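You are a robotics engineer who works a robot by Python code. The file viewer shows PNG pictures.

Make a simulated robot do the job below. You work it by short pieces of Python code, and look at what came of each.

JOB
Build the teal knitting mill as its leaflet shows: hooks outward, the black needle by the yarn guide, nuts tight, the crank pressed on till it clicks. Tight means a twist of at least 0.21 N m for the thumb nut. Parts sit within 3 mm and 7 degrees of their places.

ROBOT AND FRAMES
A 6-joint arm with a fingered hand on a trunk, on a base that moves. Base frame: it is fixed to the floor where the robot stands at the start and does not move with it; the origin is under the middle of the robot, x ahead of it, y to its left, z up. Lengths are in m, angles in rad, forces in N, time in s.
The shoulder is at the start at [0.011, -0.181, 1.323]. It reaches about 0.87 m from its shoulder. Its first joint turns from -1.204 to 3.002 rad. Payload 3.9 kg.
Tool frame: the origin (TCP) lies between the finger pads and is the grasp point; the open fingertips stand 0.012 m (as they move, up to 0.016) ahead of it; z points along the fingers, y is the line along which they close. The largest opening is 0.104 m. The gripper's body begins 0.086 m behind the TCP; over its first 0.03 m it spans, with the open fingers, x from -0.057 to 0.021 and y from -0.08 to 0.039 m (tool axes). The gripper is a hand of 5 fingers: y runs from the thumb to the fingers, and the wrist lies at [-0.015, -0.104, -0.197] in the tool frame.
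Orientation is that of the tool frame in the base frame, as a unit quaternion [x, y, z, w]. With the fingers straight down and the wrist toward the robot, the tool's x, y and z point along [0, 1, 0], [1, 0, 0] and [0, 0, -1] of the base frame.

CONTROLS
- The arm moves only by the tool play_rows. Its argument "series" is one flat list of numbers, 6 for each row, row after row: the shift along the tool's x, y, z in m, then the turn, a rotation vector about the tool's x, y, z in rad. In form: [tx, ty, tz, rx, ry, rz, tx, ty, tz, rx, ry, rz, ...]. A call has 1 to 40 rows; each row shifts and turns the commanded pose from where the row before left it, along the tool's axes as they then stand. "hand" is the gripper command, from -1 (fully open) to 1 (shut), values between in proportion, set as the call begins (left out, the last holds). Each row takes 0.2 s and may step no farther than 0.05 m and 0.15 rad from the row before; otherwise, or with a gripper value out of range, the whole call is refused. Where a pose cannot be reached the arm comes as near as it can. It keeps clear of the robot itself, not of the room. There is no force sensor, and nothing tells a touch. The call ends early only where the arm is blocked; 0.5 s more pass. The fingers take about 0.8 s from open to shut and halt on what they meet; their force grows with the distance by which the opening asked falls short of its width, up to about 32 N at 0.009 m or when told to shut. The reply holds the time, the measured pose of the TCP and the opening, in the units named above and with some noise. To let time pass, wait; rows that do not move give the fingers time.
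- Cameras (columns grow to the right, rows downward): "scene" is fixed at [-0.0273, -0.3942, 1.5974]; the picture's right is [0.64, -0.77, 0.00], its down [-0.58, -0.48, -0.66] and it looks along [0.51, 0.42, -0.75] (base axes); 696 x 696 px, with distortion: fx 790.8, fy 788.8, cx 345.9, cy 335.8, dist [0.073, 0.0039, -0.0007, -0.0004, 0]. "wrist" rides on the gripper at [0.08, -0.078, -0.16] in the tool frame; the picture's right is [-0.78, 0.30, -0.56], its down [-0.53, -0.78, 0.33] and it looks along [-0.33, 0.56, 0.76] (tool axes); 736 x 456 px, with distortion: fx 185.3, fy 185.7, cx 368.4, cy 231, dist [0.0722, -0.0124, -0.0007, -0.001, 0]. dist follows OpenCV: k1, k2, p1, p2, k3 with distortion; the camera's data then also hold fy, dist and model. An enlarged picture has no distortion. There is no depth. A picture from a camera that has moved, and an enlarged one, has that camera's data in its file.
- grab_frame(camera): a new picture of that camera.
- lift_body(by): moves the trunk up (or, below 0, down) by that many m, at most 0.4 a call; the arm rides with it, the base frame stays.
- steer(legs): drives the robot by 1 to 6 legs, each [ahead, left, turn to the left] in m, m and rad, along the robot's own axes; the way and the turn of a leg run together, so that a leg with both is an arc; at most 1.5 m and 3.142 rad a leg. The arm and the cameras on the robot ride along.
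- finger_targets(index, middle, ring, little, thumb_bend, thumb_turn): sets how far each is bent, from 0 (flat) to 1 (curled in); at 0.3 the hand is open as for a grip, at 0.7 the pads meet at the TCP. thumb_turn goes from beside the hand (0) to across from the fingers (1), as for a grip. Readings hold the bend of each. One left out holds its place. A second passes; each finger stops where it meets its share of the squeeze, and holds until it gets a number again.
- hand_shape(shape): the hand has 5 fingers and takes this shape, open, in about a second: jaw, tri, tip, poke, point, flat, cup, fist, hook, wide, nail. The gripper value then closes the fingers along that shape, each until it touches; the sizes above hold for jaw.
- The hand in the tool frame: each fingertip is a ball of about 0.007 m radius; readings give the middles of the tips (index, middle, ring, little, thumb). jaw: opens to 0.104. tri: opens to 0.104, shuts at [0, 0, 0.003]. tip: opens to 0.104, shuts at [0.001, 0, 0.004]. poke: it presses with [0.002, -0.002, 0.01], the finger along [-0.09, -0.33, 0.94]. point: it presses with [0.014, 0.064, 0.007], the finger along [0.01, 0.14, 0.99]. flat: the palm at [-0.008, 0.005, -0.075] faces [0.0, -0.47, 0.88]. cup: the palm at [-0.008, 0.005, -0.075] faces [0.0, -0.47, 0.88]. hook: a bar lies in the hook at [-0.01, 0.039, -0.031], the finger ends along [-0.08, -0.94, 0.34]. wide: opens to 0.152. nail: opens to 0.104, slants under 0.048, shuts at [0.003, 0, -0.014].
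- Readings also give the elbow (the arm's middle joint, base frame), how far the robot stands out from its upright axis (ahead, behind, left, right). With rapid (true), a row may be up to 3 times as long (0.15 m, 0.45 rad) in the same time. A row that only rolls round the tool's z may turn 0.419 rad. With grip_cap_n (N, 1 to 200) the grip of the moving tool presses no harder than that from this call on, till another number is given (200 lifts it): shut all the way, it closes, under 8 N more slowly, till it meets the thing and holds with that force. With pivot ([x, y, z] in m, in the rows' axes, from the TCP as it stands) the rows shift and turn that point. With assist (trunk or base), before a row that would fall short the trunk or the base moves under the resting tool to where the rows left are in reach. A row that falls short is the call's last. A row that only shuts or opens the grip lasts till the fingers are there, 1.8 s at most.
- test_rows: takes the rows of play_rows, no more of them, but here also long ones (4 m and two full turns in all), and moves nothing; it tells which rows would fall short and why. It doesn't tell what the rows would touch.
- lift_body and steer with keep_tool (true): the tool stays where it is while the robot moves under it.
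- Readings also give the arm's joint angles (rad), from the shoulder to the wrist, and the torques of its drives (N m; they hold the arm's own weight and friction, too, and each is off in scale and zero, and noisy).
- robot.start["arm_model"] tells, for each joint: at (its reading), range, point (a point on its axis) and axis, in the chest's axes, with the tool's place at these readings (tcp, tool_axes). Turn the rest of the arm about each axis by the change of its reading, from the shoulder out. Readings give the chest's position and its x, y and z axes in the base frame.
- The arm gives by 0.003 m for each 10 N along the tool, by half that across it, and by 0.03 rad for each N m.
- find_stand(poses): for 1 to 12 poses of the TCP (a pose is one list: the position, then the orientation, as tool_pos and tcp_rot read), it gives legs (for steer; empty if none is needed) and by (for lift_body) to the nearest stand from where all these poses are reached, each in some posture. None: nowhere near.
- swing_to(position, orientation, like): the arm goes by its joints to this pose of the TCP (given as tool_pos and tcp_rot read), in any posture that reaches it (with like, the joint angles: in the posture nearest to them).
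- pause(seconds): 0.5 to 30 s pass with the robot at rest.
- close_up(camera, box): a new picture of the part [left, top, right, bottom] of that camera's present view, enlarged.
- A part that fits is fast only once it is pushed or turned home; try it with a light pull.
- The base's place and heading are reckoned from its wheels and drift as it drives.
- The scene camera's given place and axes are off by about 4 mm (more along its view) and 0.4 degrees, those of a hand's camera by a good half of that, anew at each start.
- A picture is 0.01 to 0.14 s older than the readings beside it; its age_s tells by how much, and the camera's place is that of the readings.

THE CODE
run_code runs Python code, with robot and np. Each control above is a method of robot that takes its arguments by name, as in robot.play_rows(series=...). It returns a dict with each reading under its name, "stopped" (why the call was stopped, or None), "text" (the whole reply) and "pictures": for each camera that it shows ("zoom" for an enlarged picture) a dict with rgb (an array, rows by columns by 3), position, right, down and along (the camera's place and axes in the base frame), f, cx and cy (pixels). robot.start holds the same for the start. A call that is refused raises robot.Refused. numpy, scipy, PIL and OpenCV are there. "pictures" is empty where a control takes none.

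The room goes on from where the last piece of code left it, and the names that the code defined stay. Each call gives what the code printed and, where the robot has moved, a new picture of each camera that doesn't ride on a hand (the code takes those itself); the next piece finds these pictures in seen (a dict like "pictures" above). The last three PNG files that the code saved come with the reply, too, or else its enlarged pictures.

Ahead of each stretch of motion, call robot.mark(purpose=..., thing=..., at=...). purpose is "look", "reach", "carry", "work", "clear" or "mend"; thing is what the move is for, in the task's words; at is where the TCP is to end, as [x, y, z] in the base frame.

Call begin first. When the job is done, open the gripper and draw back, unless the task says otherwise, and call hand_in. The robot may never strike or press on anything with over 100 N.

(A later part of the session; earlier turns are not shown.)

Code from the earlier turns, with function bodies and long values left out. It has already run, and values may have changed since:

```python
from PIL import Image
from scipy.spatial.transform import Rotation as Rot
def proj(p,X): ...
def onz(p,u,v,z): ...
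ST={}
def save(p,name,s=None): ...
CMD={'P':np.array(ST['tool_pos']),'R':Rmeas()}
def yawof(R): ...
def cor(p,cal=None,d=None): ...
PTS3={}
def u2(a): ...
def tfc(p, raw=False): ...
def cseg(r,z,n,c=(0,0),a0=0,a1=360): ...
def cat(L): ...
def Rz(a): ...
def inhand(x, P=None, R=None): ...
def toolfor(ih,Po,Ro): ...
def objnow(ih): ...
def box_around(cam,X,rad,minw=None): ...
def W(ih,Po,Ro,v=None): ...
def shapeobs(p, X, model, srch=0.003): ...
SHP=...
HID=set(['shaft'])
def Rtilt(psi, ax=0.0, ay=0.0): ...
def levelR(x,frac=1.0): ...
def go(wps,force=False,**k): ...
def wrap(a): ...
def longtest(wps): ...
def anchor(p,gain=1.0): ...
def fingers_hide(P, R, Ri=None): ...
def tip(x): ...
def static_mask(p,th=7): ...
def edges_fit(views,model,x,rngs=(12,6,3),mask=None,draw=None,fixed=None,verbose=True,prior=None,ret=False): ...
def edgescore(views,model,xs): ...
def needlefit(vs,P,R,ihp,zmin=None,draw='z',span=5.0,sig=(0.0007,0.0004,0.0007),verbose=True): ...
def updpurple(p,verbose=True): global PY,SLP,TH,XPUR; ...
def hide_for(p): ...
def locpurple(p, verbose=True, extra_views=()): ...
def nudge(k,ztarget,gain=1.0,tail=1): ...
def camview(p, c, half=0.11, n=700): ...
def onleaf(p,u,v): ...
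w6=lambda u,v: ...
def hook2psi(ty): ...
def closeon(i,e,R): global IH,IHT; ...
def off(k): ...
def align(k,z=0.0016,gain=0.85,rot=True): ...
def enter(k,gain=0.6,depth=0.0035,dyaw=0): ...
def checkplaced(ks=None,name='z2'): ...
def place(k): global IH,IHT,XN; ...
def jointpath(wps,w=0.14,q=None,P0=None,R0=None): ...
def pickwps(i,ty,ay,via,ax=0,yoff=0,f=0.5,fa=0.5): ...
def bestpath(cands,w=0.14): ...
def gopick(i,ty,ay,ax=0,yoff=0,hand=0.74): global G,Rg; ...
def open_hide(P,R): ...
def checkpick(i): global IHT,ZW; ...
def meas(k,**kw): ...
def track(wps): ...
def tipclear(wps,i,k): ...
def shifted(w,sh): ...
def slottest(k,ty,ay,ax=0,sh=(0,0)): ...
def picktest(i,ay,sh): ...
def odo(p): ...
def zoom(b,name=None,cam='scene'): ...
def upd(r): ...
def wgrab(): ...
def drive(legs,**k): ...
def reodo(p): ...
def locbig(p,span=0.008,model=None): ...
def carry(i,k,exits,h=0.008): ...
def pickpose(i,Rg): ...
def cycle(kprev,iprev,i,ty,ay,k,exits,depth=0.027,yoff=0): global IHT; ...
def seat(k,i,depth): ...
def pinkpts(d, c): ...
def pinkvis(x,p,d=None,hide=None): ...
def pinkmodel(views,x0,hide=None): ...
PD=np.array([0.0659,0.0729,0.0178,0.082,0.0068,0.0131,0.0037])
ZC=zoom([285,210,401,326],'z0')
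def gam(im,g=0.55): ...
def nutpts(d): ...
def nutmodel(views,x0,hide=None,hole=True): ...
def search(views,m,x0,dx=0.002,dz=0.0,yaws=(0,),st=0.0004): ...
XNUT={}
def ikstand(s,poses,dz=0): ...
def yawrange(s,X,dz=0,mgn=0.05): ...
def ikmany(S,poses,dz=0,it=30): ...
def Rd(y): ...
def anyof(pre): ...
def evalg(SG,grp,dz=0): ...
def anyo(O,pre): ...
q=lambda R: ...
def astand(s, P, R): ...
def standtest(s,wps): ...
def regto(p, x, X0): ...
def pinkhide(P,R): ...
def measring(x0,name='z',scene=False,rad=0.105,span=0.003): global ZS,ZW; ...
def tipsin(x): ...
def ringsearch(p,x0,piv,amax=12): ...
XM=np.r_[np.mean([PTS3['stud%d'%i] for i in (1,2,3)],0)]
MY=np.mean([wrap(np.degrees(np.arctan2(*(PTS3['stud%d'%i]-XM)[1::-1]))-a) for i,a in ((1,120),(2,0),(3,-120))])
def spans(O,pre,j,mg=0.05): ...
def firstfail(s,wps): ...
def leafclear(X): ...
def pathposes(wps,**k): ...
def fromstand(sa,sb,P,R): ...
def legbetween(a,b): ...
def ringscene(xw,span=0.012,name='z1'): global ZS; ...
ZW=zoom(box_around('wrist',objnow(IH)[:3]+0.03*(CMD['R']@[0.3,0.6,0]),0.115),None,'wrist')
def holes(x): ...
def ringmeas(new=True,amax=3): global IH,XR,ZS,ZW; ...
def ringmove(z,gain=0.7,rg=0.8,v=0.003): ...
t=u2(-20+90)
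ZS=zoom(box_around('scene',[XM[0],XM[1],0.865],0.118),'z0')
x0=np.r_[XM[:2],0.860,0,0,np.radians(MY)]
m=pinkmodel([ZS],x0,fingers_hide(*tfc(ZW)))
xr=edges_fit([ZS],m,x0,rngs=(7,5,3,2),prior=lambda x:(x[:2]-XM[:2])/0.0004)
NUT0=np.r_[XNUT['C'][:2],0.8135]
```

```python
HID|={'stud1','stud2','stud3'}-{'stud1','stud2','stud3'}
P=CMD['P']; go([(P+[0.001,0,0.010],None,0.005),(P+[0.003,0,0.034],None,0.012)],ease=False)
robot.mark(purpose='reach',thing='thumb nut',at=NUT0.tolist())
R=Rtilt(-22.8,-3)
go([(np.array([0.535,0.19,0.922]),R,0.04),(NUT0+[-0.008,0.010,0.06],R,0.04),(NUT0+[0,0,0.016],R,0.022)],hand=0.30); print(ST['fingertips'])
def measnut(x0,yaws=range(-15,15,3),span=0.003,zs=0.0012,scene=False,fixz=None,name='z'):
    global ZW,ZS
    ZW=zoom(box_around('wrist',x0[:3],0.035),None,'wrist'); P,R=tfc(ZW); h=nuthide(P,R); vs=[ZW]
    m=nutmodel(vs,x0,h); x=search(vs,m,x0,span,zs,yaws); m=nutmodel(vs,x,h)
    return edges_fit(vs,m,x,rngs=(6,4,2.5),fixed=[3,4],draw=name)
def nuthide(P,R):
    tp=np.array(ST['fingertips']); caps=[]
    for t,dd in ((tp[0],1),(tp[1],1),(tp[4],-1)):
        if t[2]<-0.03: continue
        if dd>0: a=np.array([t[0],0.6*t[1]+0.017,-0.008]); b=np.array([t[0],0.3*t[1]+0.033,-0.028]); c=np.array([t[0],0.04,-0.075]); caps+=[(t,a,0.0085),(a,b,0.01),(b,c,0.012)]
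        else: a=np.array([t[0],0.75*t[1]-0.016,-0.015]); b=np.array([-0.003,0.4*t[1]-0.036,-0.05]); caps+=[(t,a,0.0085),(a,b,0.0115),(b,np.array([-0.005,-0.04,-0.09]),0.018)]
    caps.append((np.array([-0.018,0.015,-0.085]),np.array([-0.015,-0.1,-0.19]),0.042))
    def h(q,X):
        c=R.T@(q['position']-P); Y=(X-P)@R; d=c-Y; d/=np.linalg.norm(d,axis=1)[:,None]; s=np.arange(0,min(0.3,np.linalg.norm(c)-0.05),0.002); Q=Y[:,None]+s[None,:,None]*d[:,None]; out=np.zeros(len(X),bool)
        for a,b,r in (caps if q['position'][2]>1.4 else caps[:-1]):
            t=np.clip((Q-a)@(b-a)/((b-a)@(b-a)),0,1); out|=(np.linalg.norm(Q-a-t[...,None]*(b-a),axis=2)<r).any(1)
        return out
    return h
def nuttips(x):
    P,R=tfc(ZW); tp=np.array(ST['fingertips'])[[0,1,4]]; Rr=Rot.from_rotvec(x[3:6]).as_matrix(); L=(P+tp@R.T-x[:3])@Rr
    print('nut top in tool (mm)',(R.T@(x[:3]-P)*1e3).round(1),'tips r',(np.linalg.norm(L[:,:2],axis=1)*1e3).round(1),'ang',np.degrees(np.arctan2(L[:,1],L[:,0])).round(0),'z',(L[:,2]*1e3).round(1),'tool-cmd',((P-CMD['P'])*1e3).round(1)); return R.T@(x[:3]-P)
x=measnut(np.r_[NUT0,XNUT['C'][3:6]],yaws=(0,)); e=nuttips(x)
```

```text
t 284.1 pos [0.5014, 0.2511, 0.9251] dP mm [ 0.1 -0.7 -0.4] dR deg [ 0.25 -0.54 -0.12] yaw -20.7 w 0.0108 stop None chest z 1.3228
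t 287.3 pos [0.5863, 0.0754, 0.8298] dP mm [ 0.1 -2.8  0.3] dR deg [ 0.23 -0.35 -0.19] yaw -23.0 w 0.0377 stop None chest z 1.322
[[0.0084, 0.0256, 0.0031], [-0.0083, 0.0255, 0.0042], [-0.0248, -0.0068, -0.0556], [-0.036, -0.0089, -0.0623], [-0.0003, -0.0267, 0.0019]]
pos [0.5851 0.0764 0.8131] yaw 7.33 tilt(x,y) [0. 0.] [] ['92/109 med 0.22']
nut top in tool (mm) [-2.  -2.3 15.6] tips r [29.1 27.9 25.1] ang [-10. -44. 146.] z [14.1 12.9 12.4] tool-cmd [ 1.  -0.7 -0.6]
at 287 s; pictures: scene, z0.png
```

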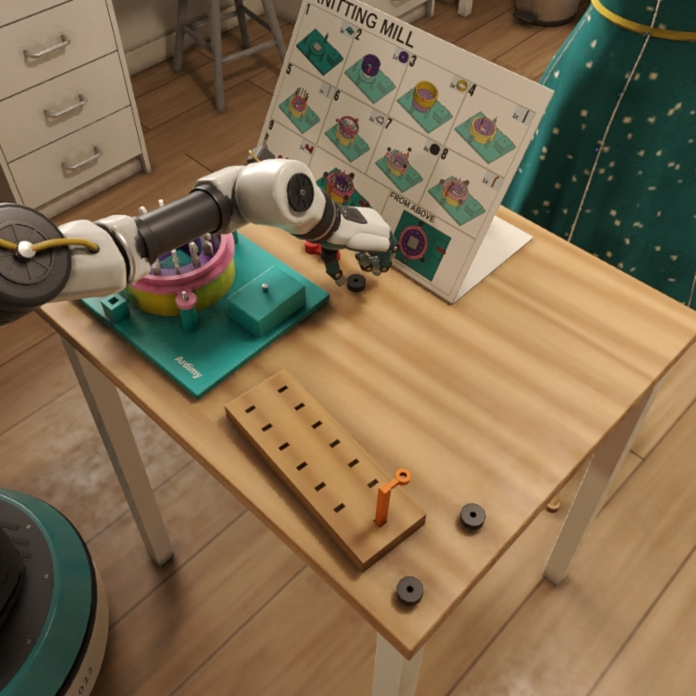

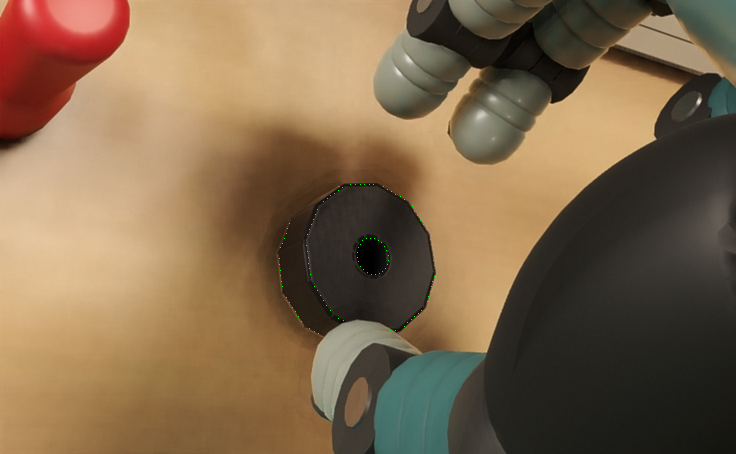

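```python
def nutgrasp(x,dz=0.0,gain=1.0):
    P,R=tfc(ZW); want=x[:3]-R@[0,0.0004,-0.0008]+[0,0,dz]; d=want-P; d[:2]*=gain; P1=CMD['P']+d
    go([(P1+[0,0,0.006],None,0.011),(P1,None,0.006)],ease=False)
nutgrasp(x)
go([(CMD['P']+[0,0,0.0001],None)],hand=1,cap=15,tail=2,ease=False); print(ST['fingertips'])
x=measnut(x,yaws=(-6,-3,0,3,6),span=0.002); e=nuttips(x)
```

```text
t 288.1 pos [0.5838, 0.0756, 0.8134] dP mm [ 0.  -1.6  0.5] dR deg [ 0.13 -0.42 -0.19] yaw -23.0 w 0.0374 stop None chest z 1.322
t 289.6 pos [0.5841, 0.0754, 0.8138] dP mm [ 0.3 -1.8  0.8] dR deg [ 0.23 -0.35 -0.19] yaw -23.0 w 0.0169 stop None chest z 1.322
[[0.0085, 0.0154, 0.0054], [-0.0095, 0.0153, 0.0038], [-0.0251, -0.0072, -0.0603], [-0.0362, -0.0074, -0.0658], [-0.0012, -0.0178, 0.0033]]
pos [0.5862 0.0772 0.8139] yaw 9.75 tilt(x,y) [0. 0.] [] ['67/95 med 0.46']
nut top in tool (mm) [-0.   0.9 -0.7] tips r [17.1 17.4 18.5] ang [ -3. -66. 151.] z [-5.2 -3.7 -5. ] tool-cmd [1.6 0.4 0.1]
at 290 s; pictures: scene, z0.png
```

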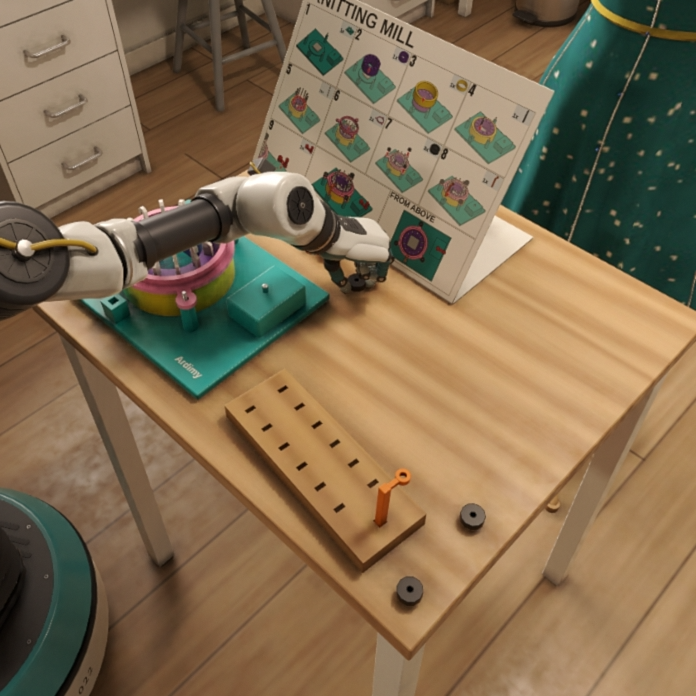

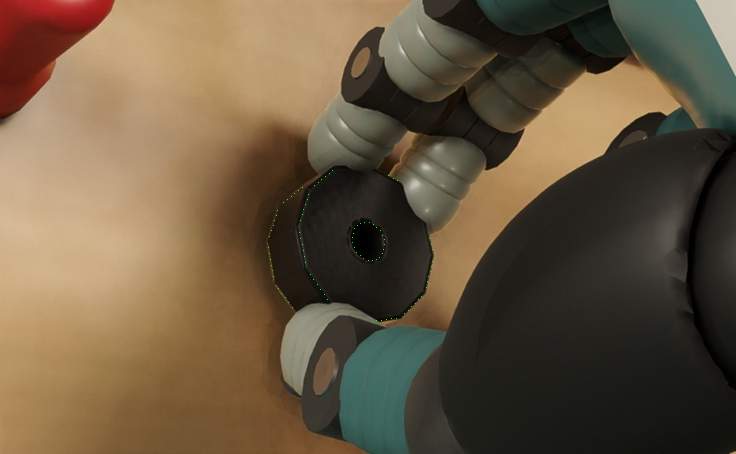

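```python
XNU=x.copy(); anchor(ZW); IH=inhand(XNU); NYAW0=np.degrees(XNU[5])-yawof(CMD['R'])
def nutpose(X,psi): return toolfor(IH,X,Rz(psi+NYAW0))
ST1=PTS3['stud1']; P=CMD['P']; c=[]
for a in ([0.555,0.19,0.915],[0.57,0.2,0.91]):
  for b,yb in (([0.52,0.32,0.925],5),([0.53,0.34,0.915],15),([0.50,0.31,0.93],0),([0.52,0.35,0.92],0)):
    for cc,yc in (([0.44,0.38,0.915],45),([0.44,0.39,0.91],55),([0.43,0.385,0.91],35)):
        c.append([(P+[-0.001,0,0.012],None,0.012),(P+[-0.008,0.006,0.055],None,0.03),nutpose(a,-20)+(0.045,),nutpose(b,yb)+(0.045,),nutpose(cc,yc)+(0.04,),nutpose(ST1+[0,0,0.027],77)+(0.025,),nutpose(ST1+[0,0,0.020],77)+(0.007,)])
wps=bestpath(c); print([(w[0].round(3).tolist(),None if w[1] is None else round(yawof(w[1]))) for w in wps]); Q,oks=jointpath(wps,0.14); print(Q[::3].round(2))
print(longtest([(w[0],CMD['R'] if w[1] is None else w[1]) for w in wps]+[nutpose(ST1+[0,0,0.004],y) for y in (77,50,20,-10)]))
```

```text
[([0.584, 0.078, 0.825], None), ([0.577, 0.084, 0.868], None), ([0.569, 0.2, 0.909], -20), ([0.529, 0.34, 0.914], 15), ([0.439, 0.389, 0.909], 55), ([0.388, 0.364, 0.904], 77), ([0.388, 0.364, 0.897], 77)]
[[ 0.2   0.73  0.95  0.32 -0.68  0.67]
 [ 0.12  0.79  1.12  0.35 -0.79  0.74]
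 [ 0.05  0.78  1.47  0.26 -1.05  0.87]
 [ 0.05  0.67  1.68  0.26 -1.13  0.67]
 [ 0.06  0.56  1.8   0.37 -1.16  0.31]
 [-0.07  0.67  1.95  0.69 -1.1  -0.01]
 [-0.17  0.82  2.03  1.05 -1.05 -0.37]
 [-0.27  0.97  2.03  1.33 -0.98 -0.66]]
every row is in reach
at 290 s; pictures: scene
```

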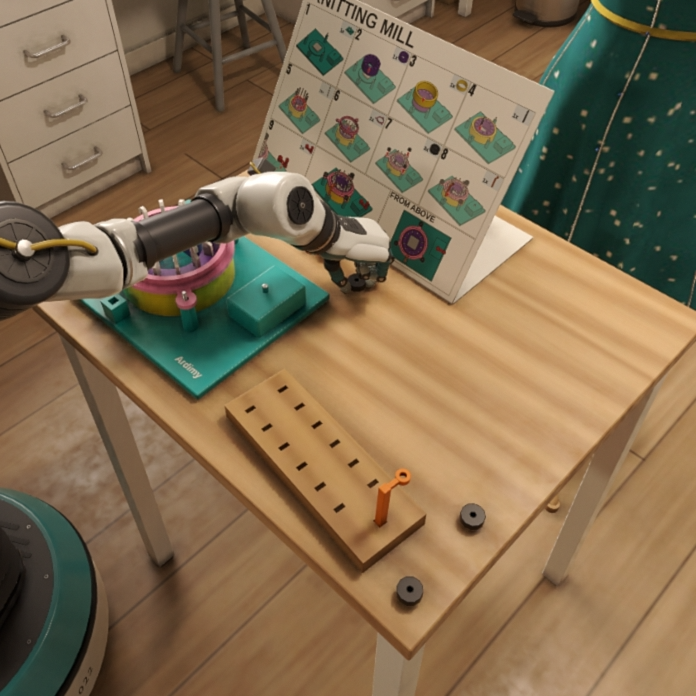

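```python
robot.mark(purpose='carry',thing='thumb nut',at=(ST1+[0,0,0.008]).tolist())
go(wps,w=0.14,tail=1); print(ST['fingertips'])
x0=objnow(IH); ZW=zoom(box_around('wrist',x0[:3]-[0,0,0.015],0.045),'z1','wrist'); ZS=zoom(box_around('scene',x0[:3]-[0,0,0.015],0.03),'z2')
Wp=wgrab(); save(Wp,'z0')
```

```text
t 295.1 pos [0.3873, 0.3638, 0.8967] dP mm [-0.4 -0.6 -0.2] dR deg [ 0.44 -0.26 -0.01] yaw 77.0 w 0.0178 stop None chest z 1.3224
[[0.0107, 0.0165, 0.0034], [-0.0095, 0.0153, 0.0038], [-0.0253, -0.0046, -0.065], [-0.0369, -0.0053, -0.0708], [0.0004, -0.0181, 0.0034]]
cam-tool [0.387  0.3644 0.8966] minus cmd mm [-0.7 -0.1 -0.3] deg [ 0.35 -0.26 -0.06]
at 295 s; pictures: scene, z1.png, z2.png, z0.png
```

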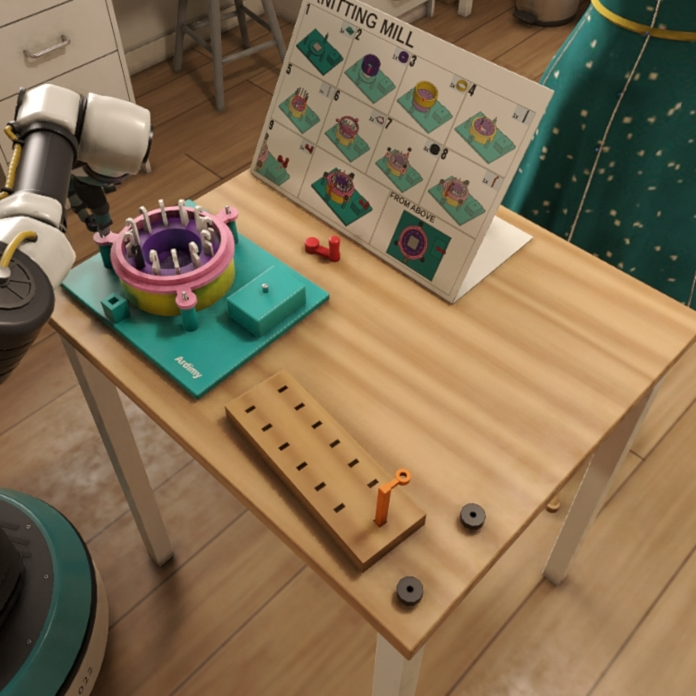

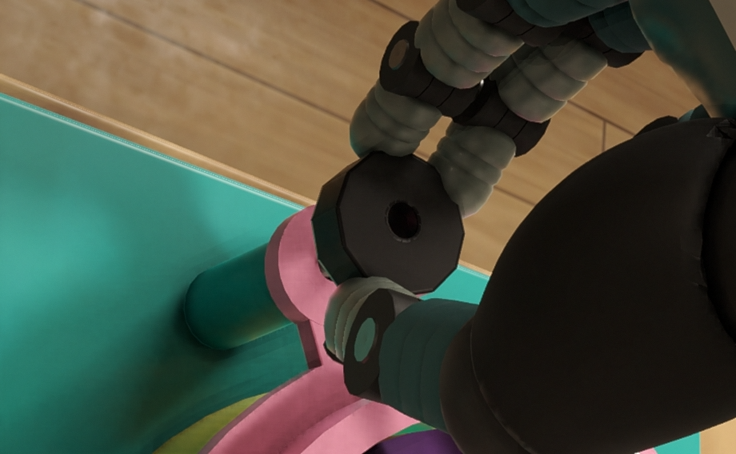

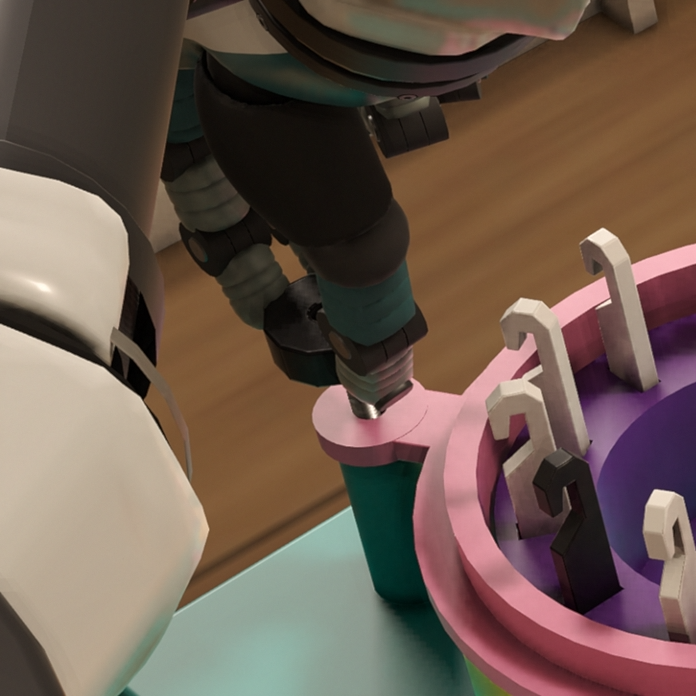

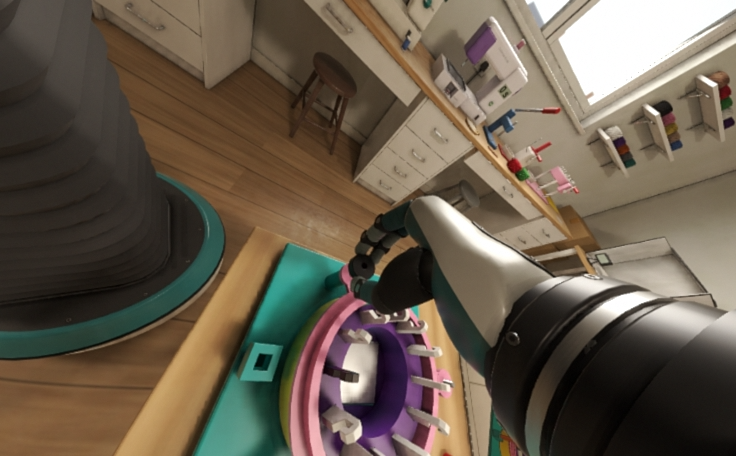

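```python
XRING=xr.copy()
def samepose(p,q):
    # two enlargements of one still view: give p the mount pose of q (each zoom has its own axes)
    Pq,Rq=tfc(q,raw=True); return p
def blob_hide(c,r,h0,h1):
    def h(q,X):
        d=q['position']-X; out=np.zeros(len(X),bool)
        for z in np.linspace(h0,h1,5):
            t=(z-X[:,2])/d[:,2]; out|=(t>0)&(np.linalg.norm((X+d*t[:,None])[:,:2]-c[:2],axis=1)<r)
        return out
    return h
def regring(p,hides=(),span=0.002,draw=None,extra=()):
    p.pop('d',None); hs=[nuthide(*tfc(p))]+list(hides); hd=lambda q,X:np.any([h(q,X) for h in hs],0)
    X,T=pinkpts(PD,None); v=pinkvis(XRING,p,hide=hd); R0=Rot.from_rotvec(XRING[3:6]).as_matrix(); L=[(XRING[:3]+X[v]@R0.T,T[v]@R0.T)]
    for X,T in [cseg(0.0131,0,72,PTS3['stud%d'%i][:2]*0+(R0@(0.1*u2(a)))[:2]+XRING[:2],a+MY-130,a+MY+130) for i,a in ((1,120),(2,0),(3,-120))]:
        X=X+[0,0,XRING[2]+PD[4]]; v=~hd(cor(p),X); L.append((X[v],T[v]))
    for X,T in extra: v=~hd(cor(p),X); L.append((X[v],T[v]))
    X,T=cat(L); uv=proj(cor(p),X); H,Wd=p['rgb'].shape[:2]; v=(uv[:,0]>8)&(uv[:,0]<Wd-8)&(uv[:,1]>8)&(uv[:,1]<H-8); X,T=X[v],T[v]
    C=cor(p)['position']; M=(X-C,T); m=lambda x,q:M
    x1=search([p],m,np.r_[C,0,0,0],span,0.0012,(0,),st=0.0004)
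    pr=lambda x:np.r_[(x[:2]-C[:2])/0.005,(x[2]-C[2]+0.0005)/0.001,x[3:5]/0.0015,x[5]/0.003]
    x,fr=edges_fit([p],m,x1,rngs=(6,4,2.5,2),prior=pr,verbose=False,ret=True,draw=draw)
    Rw=Rot.from_rotvec(x[3:6]); p['d']=np.r_[Rw.inv().apply(C-x[:3]),-x[3:6]]; print('regring',(p['d']*1e3).round(1),'inliers %.2f of %d'%(fr[0],len(X))); return p
def bright(p,g=0.6):
    q=dict(p); q['rgb']=gam(p['rgb'],g); return q
print(np.array(ZW['position']),np.array(Wp['position']),ZW['along'],Wp['along'],ZW['cx'],ZW['cy'],ZW['f'])
Z2=zoom(box_around('wrist',0.6*ST1+0.4*XM,0.075),None,'wrist'); regring(Z2,[blob_hide(x0,0.016,x0[2]-0.014,x0[2])],draw='r')
Image.open('r0.png').save('z2.png'); print(np.array(Z2['position']))
```

```text
[0.2889 0.2975 1.051 ] [0.2889 0.2975 1.051 ] [ 0.463   0.5087 -0.7258] [ 0.463   0.5087 -0.7258] 426.3 27.5 1027.4
regring [ 0.  -0.1 -1.1  0.3  1.3  2.7] inliers 0.93 of 140
[0.2889 0.2975 1.051 ]
at 295 s; pictures: r0.png, z2.png
```

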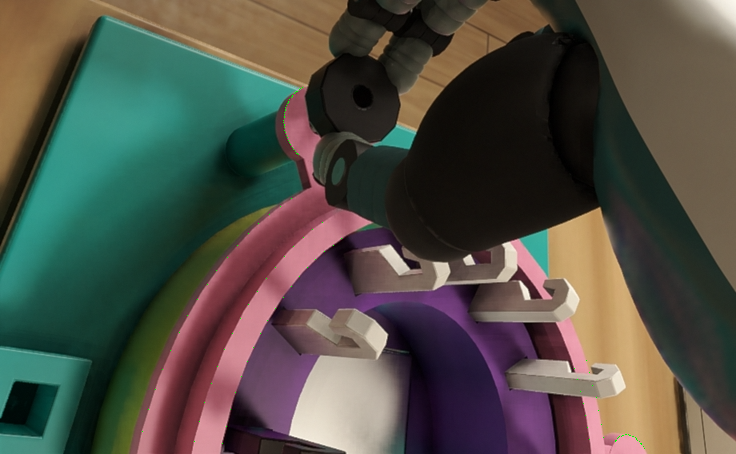

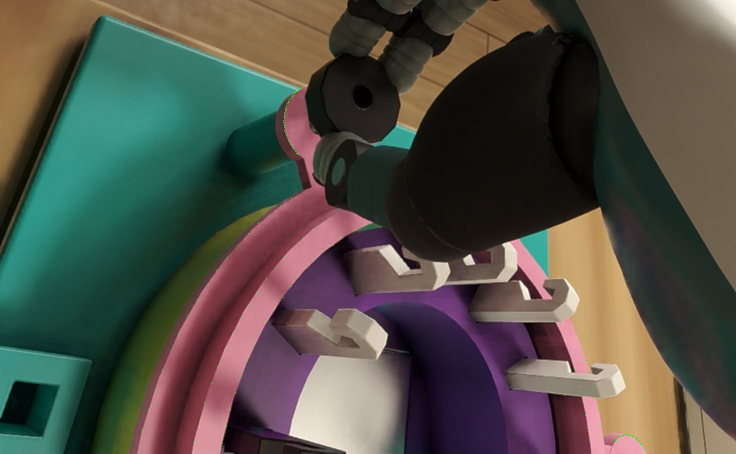

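```python
NUD=np.array([0.0138,0.0100,0.0034])
def nutfit(x0,useS=True,yaws=range(-15,15,3),span=0.0024,free=True,draw='z'):
    vs=[bright(ZW)]+([bright(ZS)] if useS else []); h=nuthide(*tfc(ZW)); m=nutmodel(vs,x0,h); x=search(vs,m,x0,span,0.0016,yaws); m=nutmodel(vs,x,h)
    return edges_fit(vs,m,x,rngs=(6,4,2.5,2),fixed=None if free else [3,4],draw=draw)
def nutoff(x,S):
    R=Rot.from_rotvec(x[3:6]).as_matrix(); b=x[:3]+R@[0,0,-0.014]; print('collar minus stud top (mm)',((b-S)*1e3).round(2),'top',((x[:3]-S)*1e3).round(2),'tilt',np.degrees(R[:2,2]).round(1)); return b-S
ZW['d']=Z2['d']
xa=nutfit(x0,False); nutoff(xa,ST1)
XNU=nutfit(xa,True,(0,),0.0008); nutoff(XNU,ST1); nuttips(XNU)
```

```text
pos [0.3848 0.3646 0.8978] yaw 109.58 tilt(x,y) [-0.06 -0.45] [] ['83/91 med 0.24']
collar minus stud top (mm) [-3.07 -0.55  6.14] top [-3.09 -0.66 20.14] tilt [-0.1 -0.5]
pos [0.3851 0.3649 0.8973] yaw 110.18 tilt(x,y) [-0.33 -0.9 ] [] ['87/95 med 0.29', '43/52 med 0.25']
collar minus stud top (mm) [-2.75 -0.24  5.64] top [-2.83 -0.46 19.64] tilt [-0.3 -0.9]
nut top in tool (mm) [ 1.6  0.  -1.9] tips r [19.  19.  17.9] ang [ -4. -69. 151.] z [-4.6 -5.  -6. ] tool-cmd [-1.   0.1 -1.5]
at 295 s; pictures: z0.png, z1.png
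```

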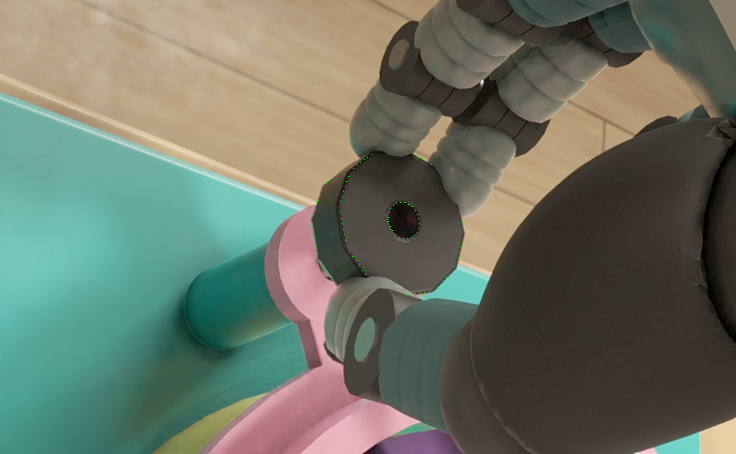

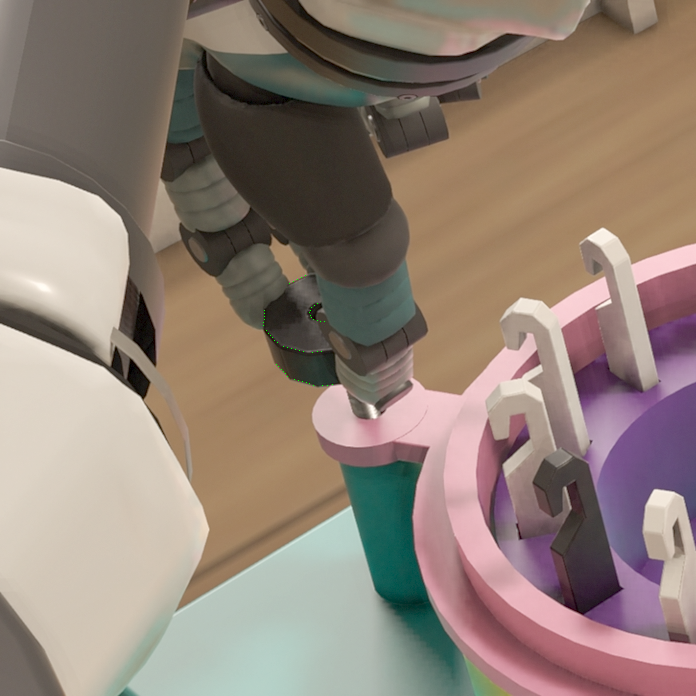

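```python
def nutmeas(S,useS=True,yaws=(-6,-3,0,3,6),x0=None,span=0.002,free=True):
    global ZW,ZS,XNU,IH,Z2
    x0=objnow(IH) if x0 is None else x0
    ZW=zoom(box_around('wrist',x0[:3]-[0,0,0.01],0.04),None,'wrist'); Z2=zoom(box_around('wrist',0.6*S+0.4*XM,0.075),None,'wrist')
    ZS=zoom(box_around('scene',x0[:3]-[0,0,0.01],0.03),None)
    regring(Z2,[blob_hide(x0,0.017,x0[2]-0.014,x0[2])]); ZW['d']=Z2['d']
    x=nutfit(x0,False,yaws,span,free)
    if useS: x=nutfit(x,True,(0,),0.0004,free)
    else: save(bright(ZS),'z1')
    XNU=x; nuttips(x); IH=inhand(x); return nutoff(x,S)
def nutalign(S,z,gain=0.8,rot=0.6):
    o=nutoff(XNU,S); R0=Rot.from_rotvec(XNU[3:6]).as_matrix(); R1=levelR(XNU,rot); b=S+o*(1-gain); b[2]=S[2]+z
    go([W(IH,b+R1@[0,0,0.014],R1,0.003)],ease=False,tail=1)
IH=inhand(XNU); nutalign(ST1,0.0018,0.85); o=nutmeas(ST1)
```

```text
collar minus stud top (mm) [-2.75 -0.24  5.64] top [-2.83 -0.46 19.64] tilt [-0.3 -0.9]
t 295.8 pos [0.3894, 0.3632, 0.8922] dP mm [-0.6 -1.6 -0.8] dR deg [ 0.4 -0.4  0. ] yaw 77.0 w 0.0178 stop None chest z 1.3224
regring [-0.1 -0.5 -1.1  0.2  1.4  1.9] inliers 0.98 of 130
pos [0.3877 0.364  0.8934] yaw 109.86 tilt(x,y) [-0.11  0.08] [] ['88/99 med 0.23']
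pos [0.3876 0.3639 0.8936] yaw 109.78 tilt(x,y) [-0.27 -0.12] [] ['90/101 med 0.27', '46/55 med 0.32']
nut top in tool (mm) [ 1.9 -0.2 -2.5] tips r [19.2 19.5 17.6] ang [ -5. -68. 152.] z [-5.1 -5.6 -6.8] tool-cmd [-0.6 -0.9 -2. ]
collar minus stud top (mm) [-0.27 -1.37  1.93] top [-0.33 -1.4  15.93] tilt [-0.3 -0.1]
at 296 s; pictures: scene, z0.png, z1.png
```

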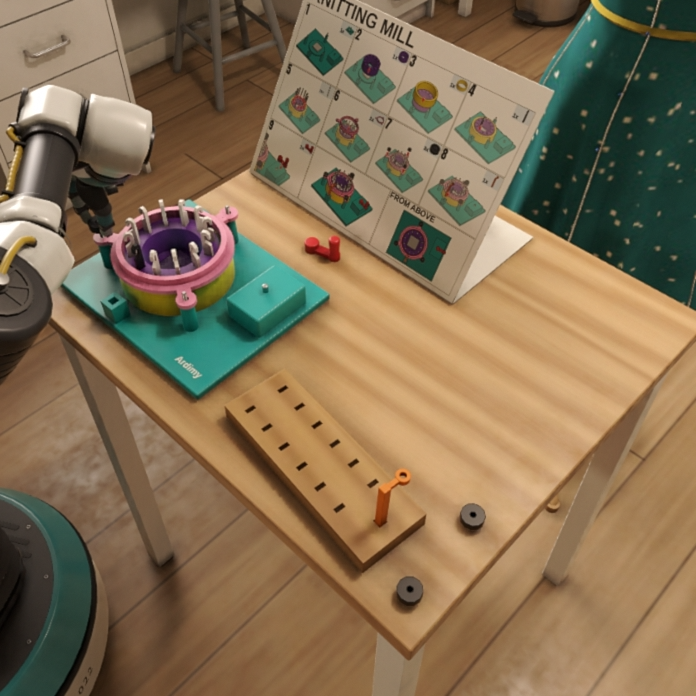

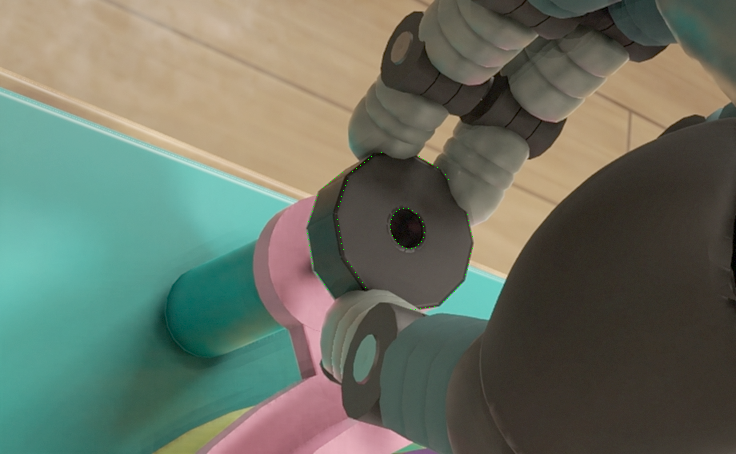

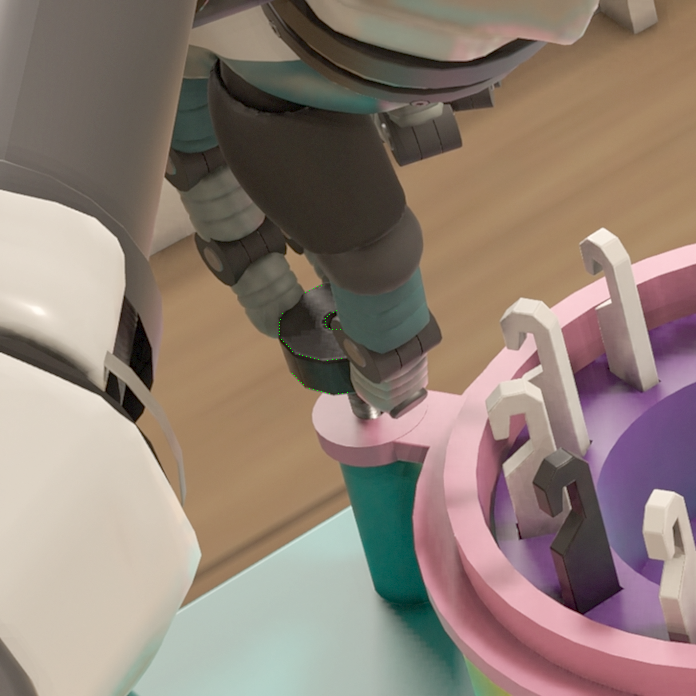

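```python
P=CMD['P']+[0.0002,0.0012,0]
go([(P+[0,0,-0.0004],None),(P+[0,0,-0.001],None),(P+[0,0,-0.006],None,0.0018)],ease=False,tail=1); print(ST['fingertips'],ST['joint torques'])
o=nutmeas(ST1,span=0.0028)
```

```text
t 297.1 pos [0.3887, 0.3636, 0.8882] dP mm [-1.5 -2.4  1.2] dR deg [ 0.39 -0.51 -0.  ] yaw 77.0 w 0.0178 stop None chest z 1.3224
[[0.0107, 0.0165, 0.0034], [-0.0092, 0.014, 0.0042], [-0.0253, -0.0046, -0.065], [-0.0369, -0.0053, -0.0708], [0.0004, -0.0181, 0.0034]] [5.15, 11.31, 0.15, 4.3, -0.36, 0.72, -0.05]
regring [-1.  -0.9 -0.3  0.   0.6  4.3] inliers 0.96 of 113
pos [0.3878 0.3651 0.888 ] yaw 109.68 tilt(x,y) [ 0.01 -0.19] [] ['91/97 med 0.22']
pos [0.3877 0.365  0.8882] yaw 109.80 tilt(x,y) [ 0.01 -0.23] [] ['90/97 med 0.25', '44/54 med 0.25']
nut top in tool (mm) [ 1.7 -0.2 -2.3] tips r [19.1 18.1 17.7] ang [ -5. -70. 152.] z [-4.9 -5.7 -6.5] tool-cmd [-0.8 -1.1 -1.1]
collar minus stud top (mm) [-0.18 -0.23 -3.47] top [-0.17 -0.28 10.53] tilt [ 0.  -0.2]
at 297 s; pictures: scene, z0.png, z1.png
```

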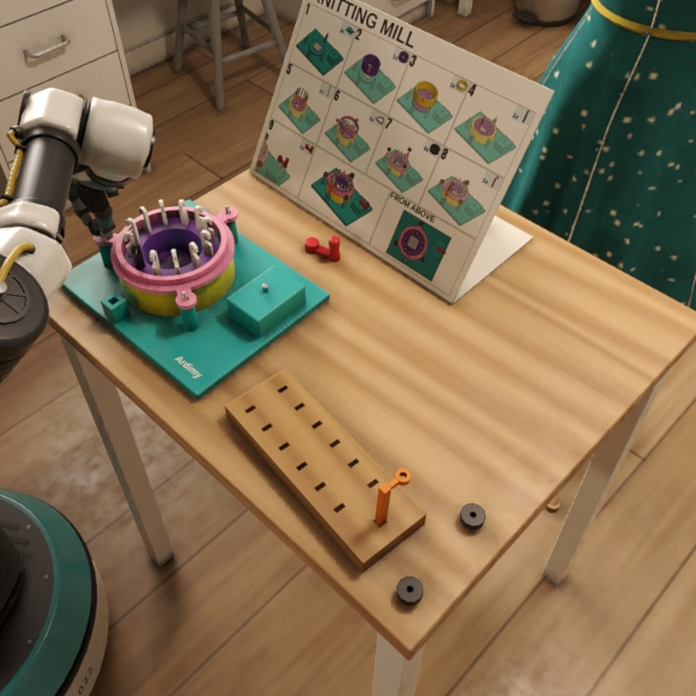

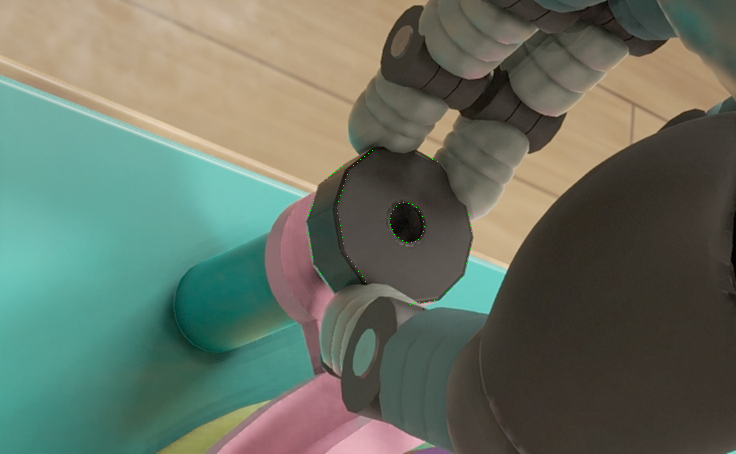

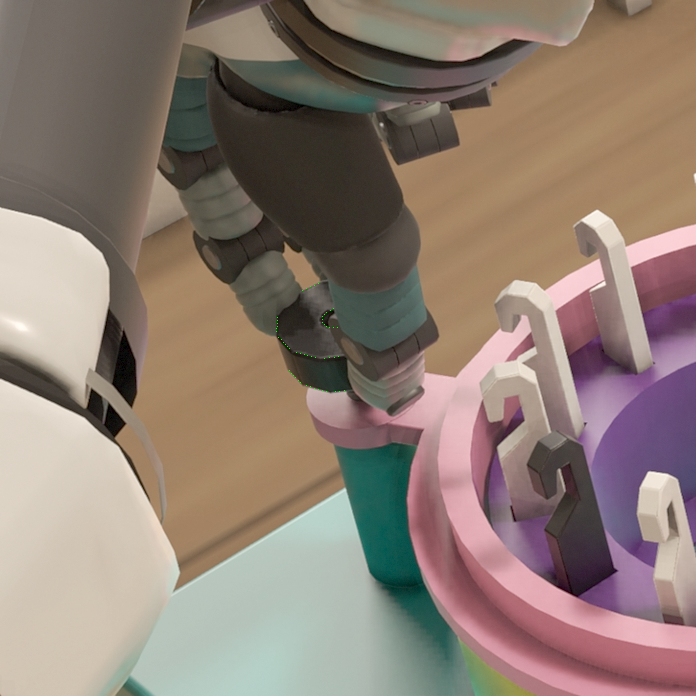

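```python
go([(CMD['P']+[0,0,-0.003],None,0.0015)],ease=False,tail=1); print(ST['fingertips'],ST['joint torques'])
o=nutmeas(ST1,x0=XNU-[0,0,0.0015,0,0,0],span=0.0012)
```

```text
t 297.9 pos [0.389, 0.3631, 0.8846] dP mm [-1.2 -2.9  0.6] dR deg [ 0.39 -0.51 -0.  ] yaw 77.0 w 0.0178 stop None chest z 1.3224
[[0.0107, 0.0165, 0.0034], [-0.0092, 0.014, 0.0042], [-0.0253, -0.0046, -0.065], [-0.0369, -0.0053, -0.0708], [0.0004, -0.0181, 0.0034]] [5.34, 11.51, 0.17, 4.73, -0.22, 0.78, 0.0]
regring [ 1.  -0.3 -1.4  0.2  1.3  2.5] inliers 0.97 of 100
pos [0.3875 0.3646 0.8843] yaw 109.80 tilt(x,y) [1.37 0.11] [] ['89/106 med 0.26']
pos [0.3876 0.3646 0.8842] yaw 109.95 tilt(x,y) [ 1.29 -0.31] [] ['88/99 med 0.24', '48/56 med 0.06']
nut top in tool (mm) [ 1.8 -0.1 -2. ] tips r [19.  18.2 17.8] ang [ -5. -71. 152.] z [-4.9 -5.3 -6.3] tool-cmd [-0.9 -1.6 -1.9]
collar minus stud top (mm) [-0.66 -0.59 -7.42] top [-0.34 -0.66  6.58] tilt [ 1.3 -0.3]
at 298 s; pictures: scene, z0.png, z1.png
```

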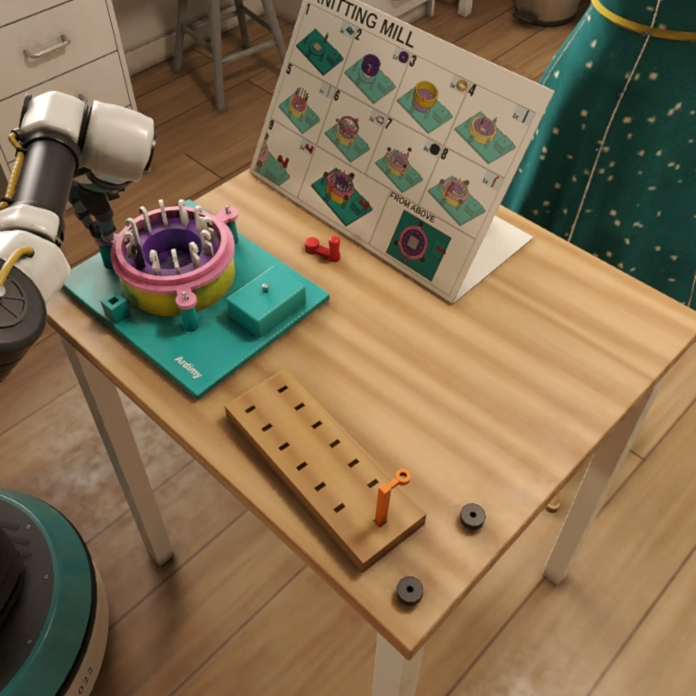

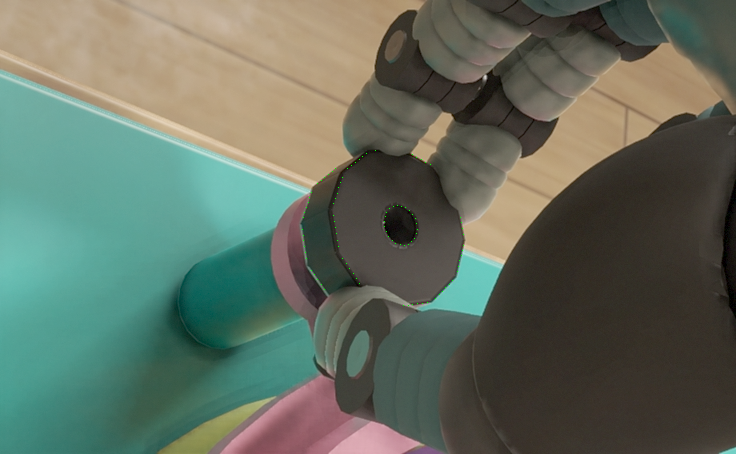

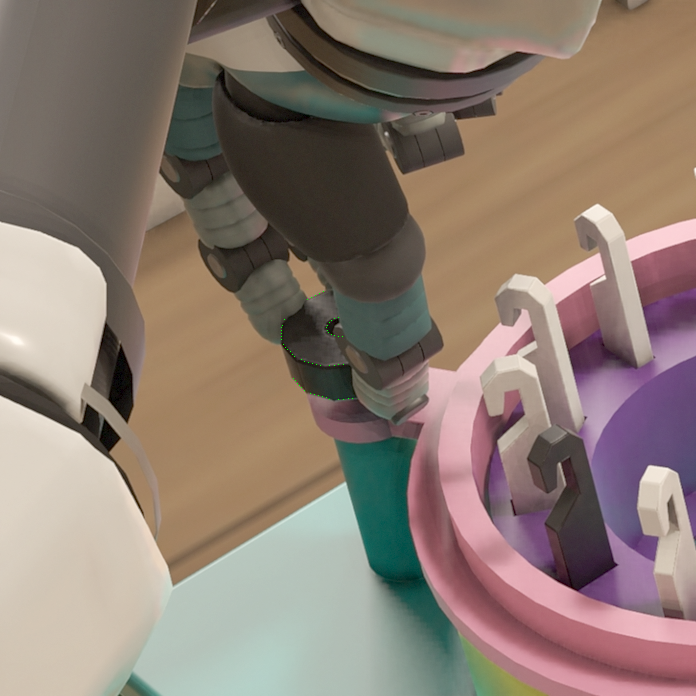

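```python
go([(CMD['P']+[0.0002,0.0004,-0.0027],None,0.0015)],ease=False,tail=1); print(ST['fingertips'],ST['joint torques'])
o=nutmeas(ST1,x0=XNU-[0,0,0.0015,0,0,0],span=0.0012)
```

```text
t 298.9 pos [0.3891, 0.3635, 0.8841] dP mm [-1.3 -2.9  2.8] dR deg [ 0.39 -0.51 -0.  ] yaw 77.0 w 0.0166 stop None chest z 1.3225
[[0.0094, 0.0152, 0.0038], [-0.0092, 0.0136, 0.0035], [-0.0253, -0.0046, -0.065], [-0.0369, -0.0053, -0.0708], [0.0004, -0.0181, 0.0034]] [4.69, 10.31, 0.18, 3.85, -0.14, 0.65, -0.08]
regring [ 0.2  0.1 -0.9  0.3  1.3  2.1] inliers 0.96 of 103
pos [0.3877 0.3646 0.884 ] yaw 109.71 tilt(x,y) [ 1.11 -0.1 ] [] ['85/93 med 0.25']
pos [0.3874 0.3645 0.8844] yaw 110.01 tilt(x,y) [1.25 0.02] [] ['88/99 med 0.25', '45/55 med 0.22']
nut top in tool (mm) [ 1.9 -0.6 -2.9] tips r [17.7 18.4 17.2] ang [ -8. -71. 153.] z [-6.  -5.4 -7.2] tool-cmd [-1.  -1.6  0.1]
collar minus stud top (mm) [-0.78 -0.84 -7.24] top [-0.47 -0.84  6.75] tilt [1.3 0. ]
at 299 s; pictures: scene, z0.png, z1.png
```

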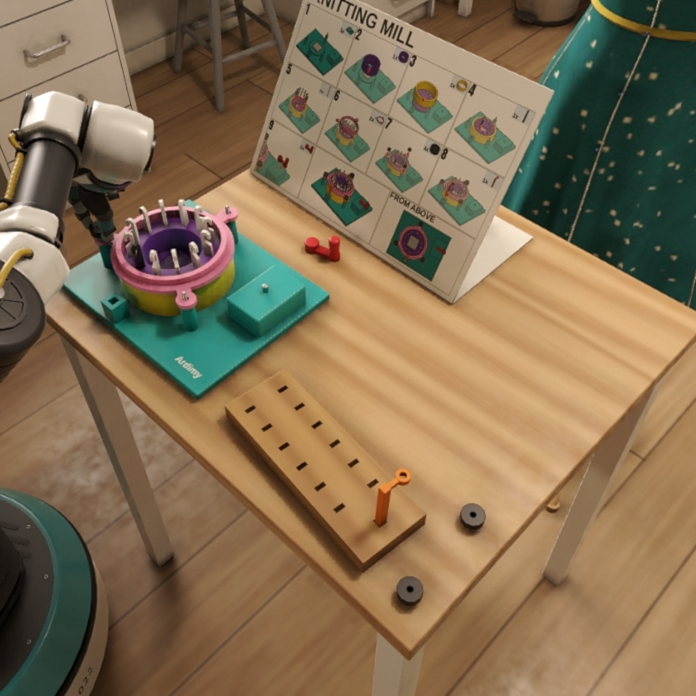

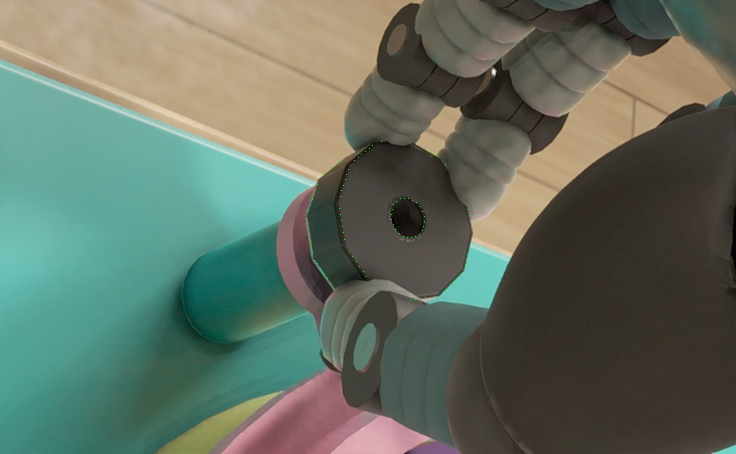

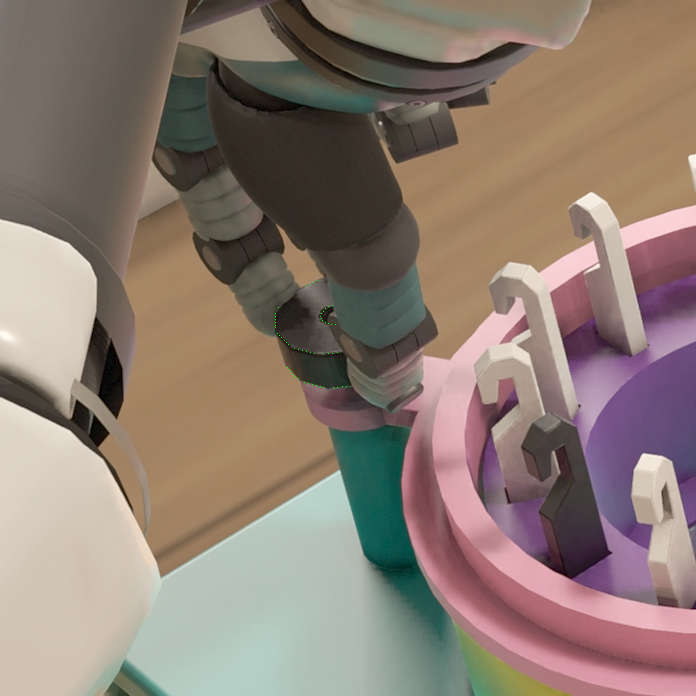

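```python
def stroke(S,psi1,nt,bias,dz=0.0,w=0.14,ax=None,hand=None,cap=None,tail=0,lead=0):
    # turn the hand about the vertical through S; nt = nut centre in the tool frame
    R0=CMD['R']; d=wrap(psi1-yawof(R0)) if abs(psi1-yawof(R0))<180 else psi1-yawof(R0); n=max(1,int(np.ceil(abs(np.radians(d))/w))); z0=CMD['P'][2]
    wts=np.r_[0.5,np.ones(n-1),0.5] if n>2 else np.ones(n); s=np.cumsum(wts)/wts.sum(); wps=[]; e0=CMD['P']-(np.array(S)-R0@nt-bias); e0[2]=0
    for k,t in enumerate(s):
        R=Rz(d*t)@R0; P=np.array(S)-R@nt-bias+e0*max(0,1-(k+1)/3); P[2]=z0+dz*t; wps.append((P,R))
    wps=[(CMD['P'].copy(),R0)]*lead+wps
    return go(wps,w=0.149,ease=False,hand=hand,cap=cap,tail=tail)
robot.mark(purpose='work',thing='thumb nut',at=(ST1+[0,0,0.004]).tolist())
Pt,Rt=tfc(ZW); NTL=Rt.T@(XNU[:3]-Pt); NB_=np.array([-0.0007,-0.0010,0]); yb=np.degrees(XNU[5]); x_prev=XNU.copy()
stroke(ST1,-8,NTL,NB_,dz=0.0,tail=1); print(ST['fingertips'],ST['joint torques'])
x0=np.r_[ST1[:2],x_prev[2]-0.0004,0,0,x_prev[5]-np.radians(85)]
o=nutmeas(ST1,x0=x0,yaws=range(-15,15,3),span=0.0012)
```

```text
t 301.7 pos [0.3877, 0.3626, 0.8833] dP mm [-1.4 -1.7  2. ] dR deg [ 0.32 -0.59  0.08] yaw -7.9 w 0.0166 stop None chest z 1.3227
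[[0.0094, 0.0152, 0.0038], [-0.0093, 0.0136, 0.0028], [-0.0253, -0.0046, -0.065], [-0.0369, -0.0053, -0.0708], [0.0004, -0.0181, 0.0034]] [3.49, 2.97, 0.13, 5.93, -0.68, 0.86, 0.03]
regring [-1.8 -2.9  1.  -0.4  0.   0.3] inliers 0.18 of 275
pos [0.3831 0.3668 0.8916] yaw 11.74 tilt(x,y) [-7.34 -0.76] [] ['43/97 med 0.50']
pos [0.383  0.3668 0.8917] yaw 6.78 tilt(x,y) [-3.7   4.03] [] ['45/108 med 0.73', '21/99 med 0.78']
nut top in tool (mm) [ 6.6 -4.8 -8.6] tips r [20.1 23.6 14.5] ang [  -4.  -54. -173.] z [-12.6 -12.9 -12.1] tool-cmd [-1.7 -4.7  2. ]
collar minus stud top (mm) [-4.02  0.52  0.16] top [-4.92  1.5  14.1 ] tilt [-3.7  4. ]
at 302 s; pictures: scene, z0.png, z1.png
```

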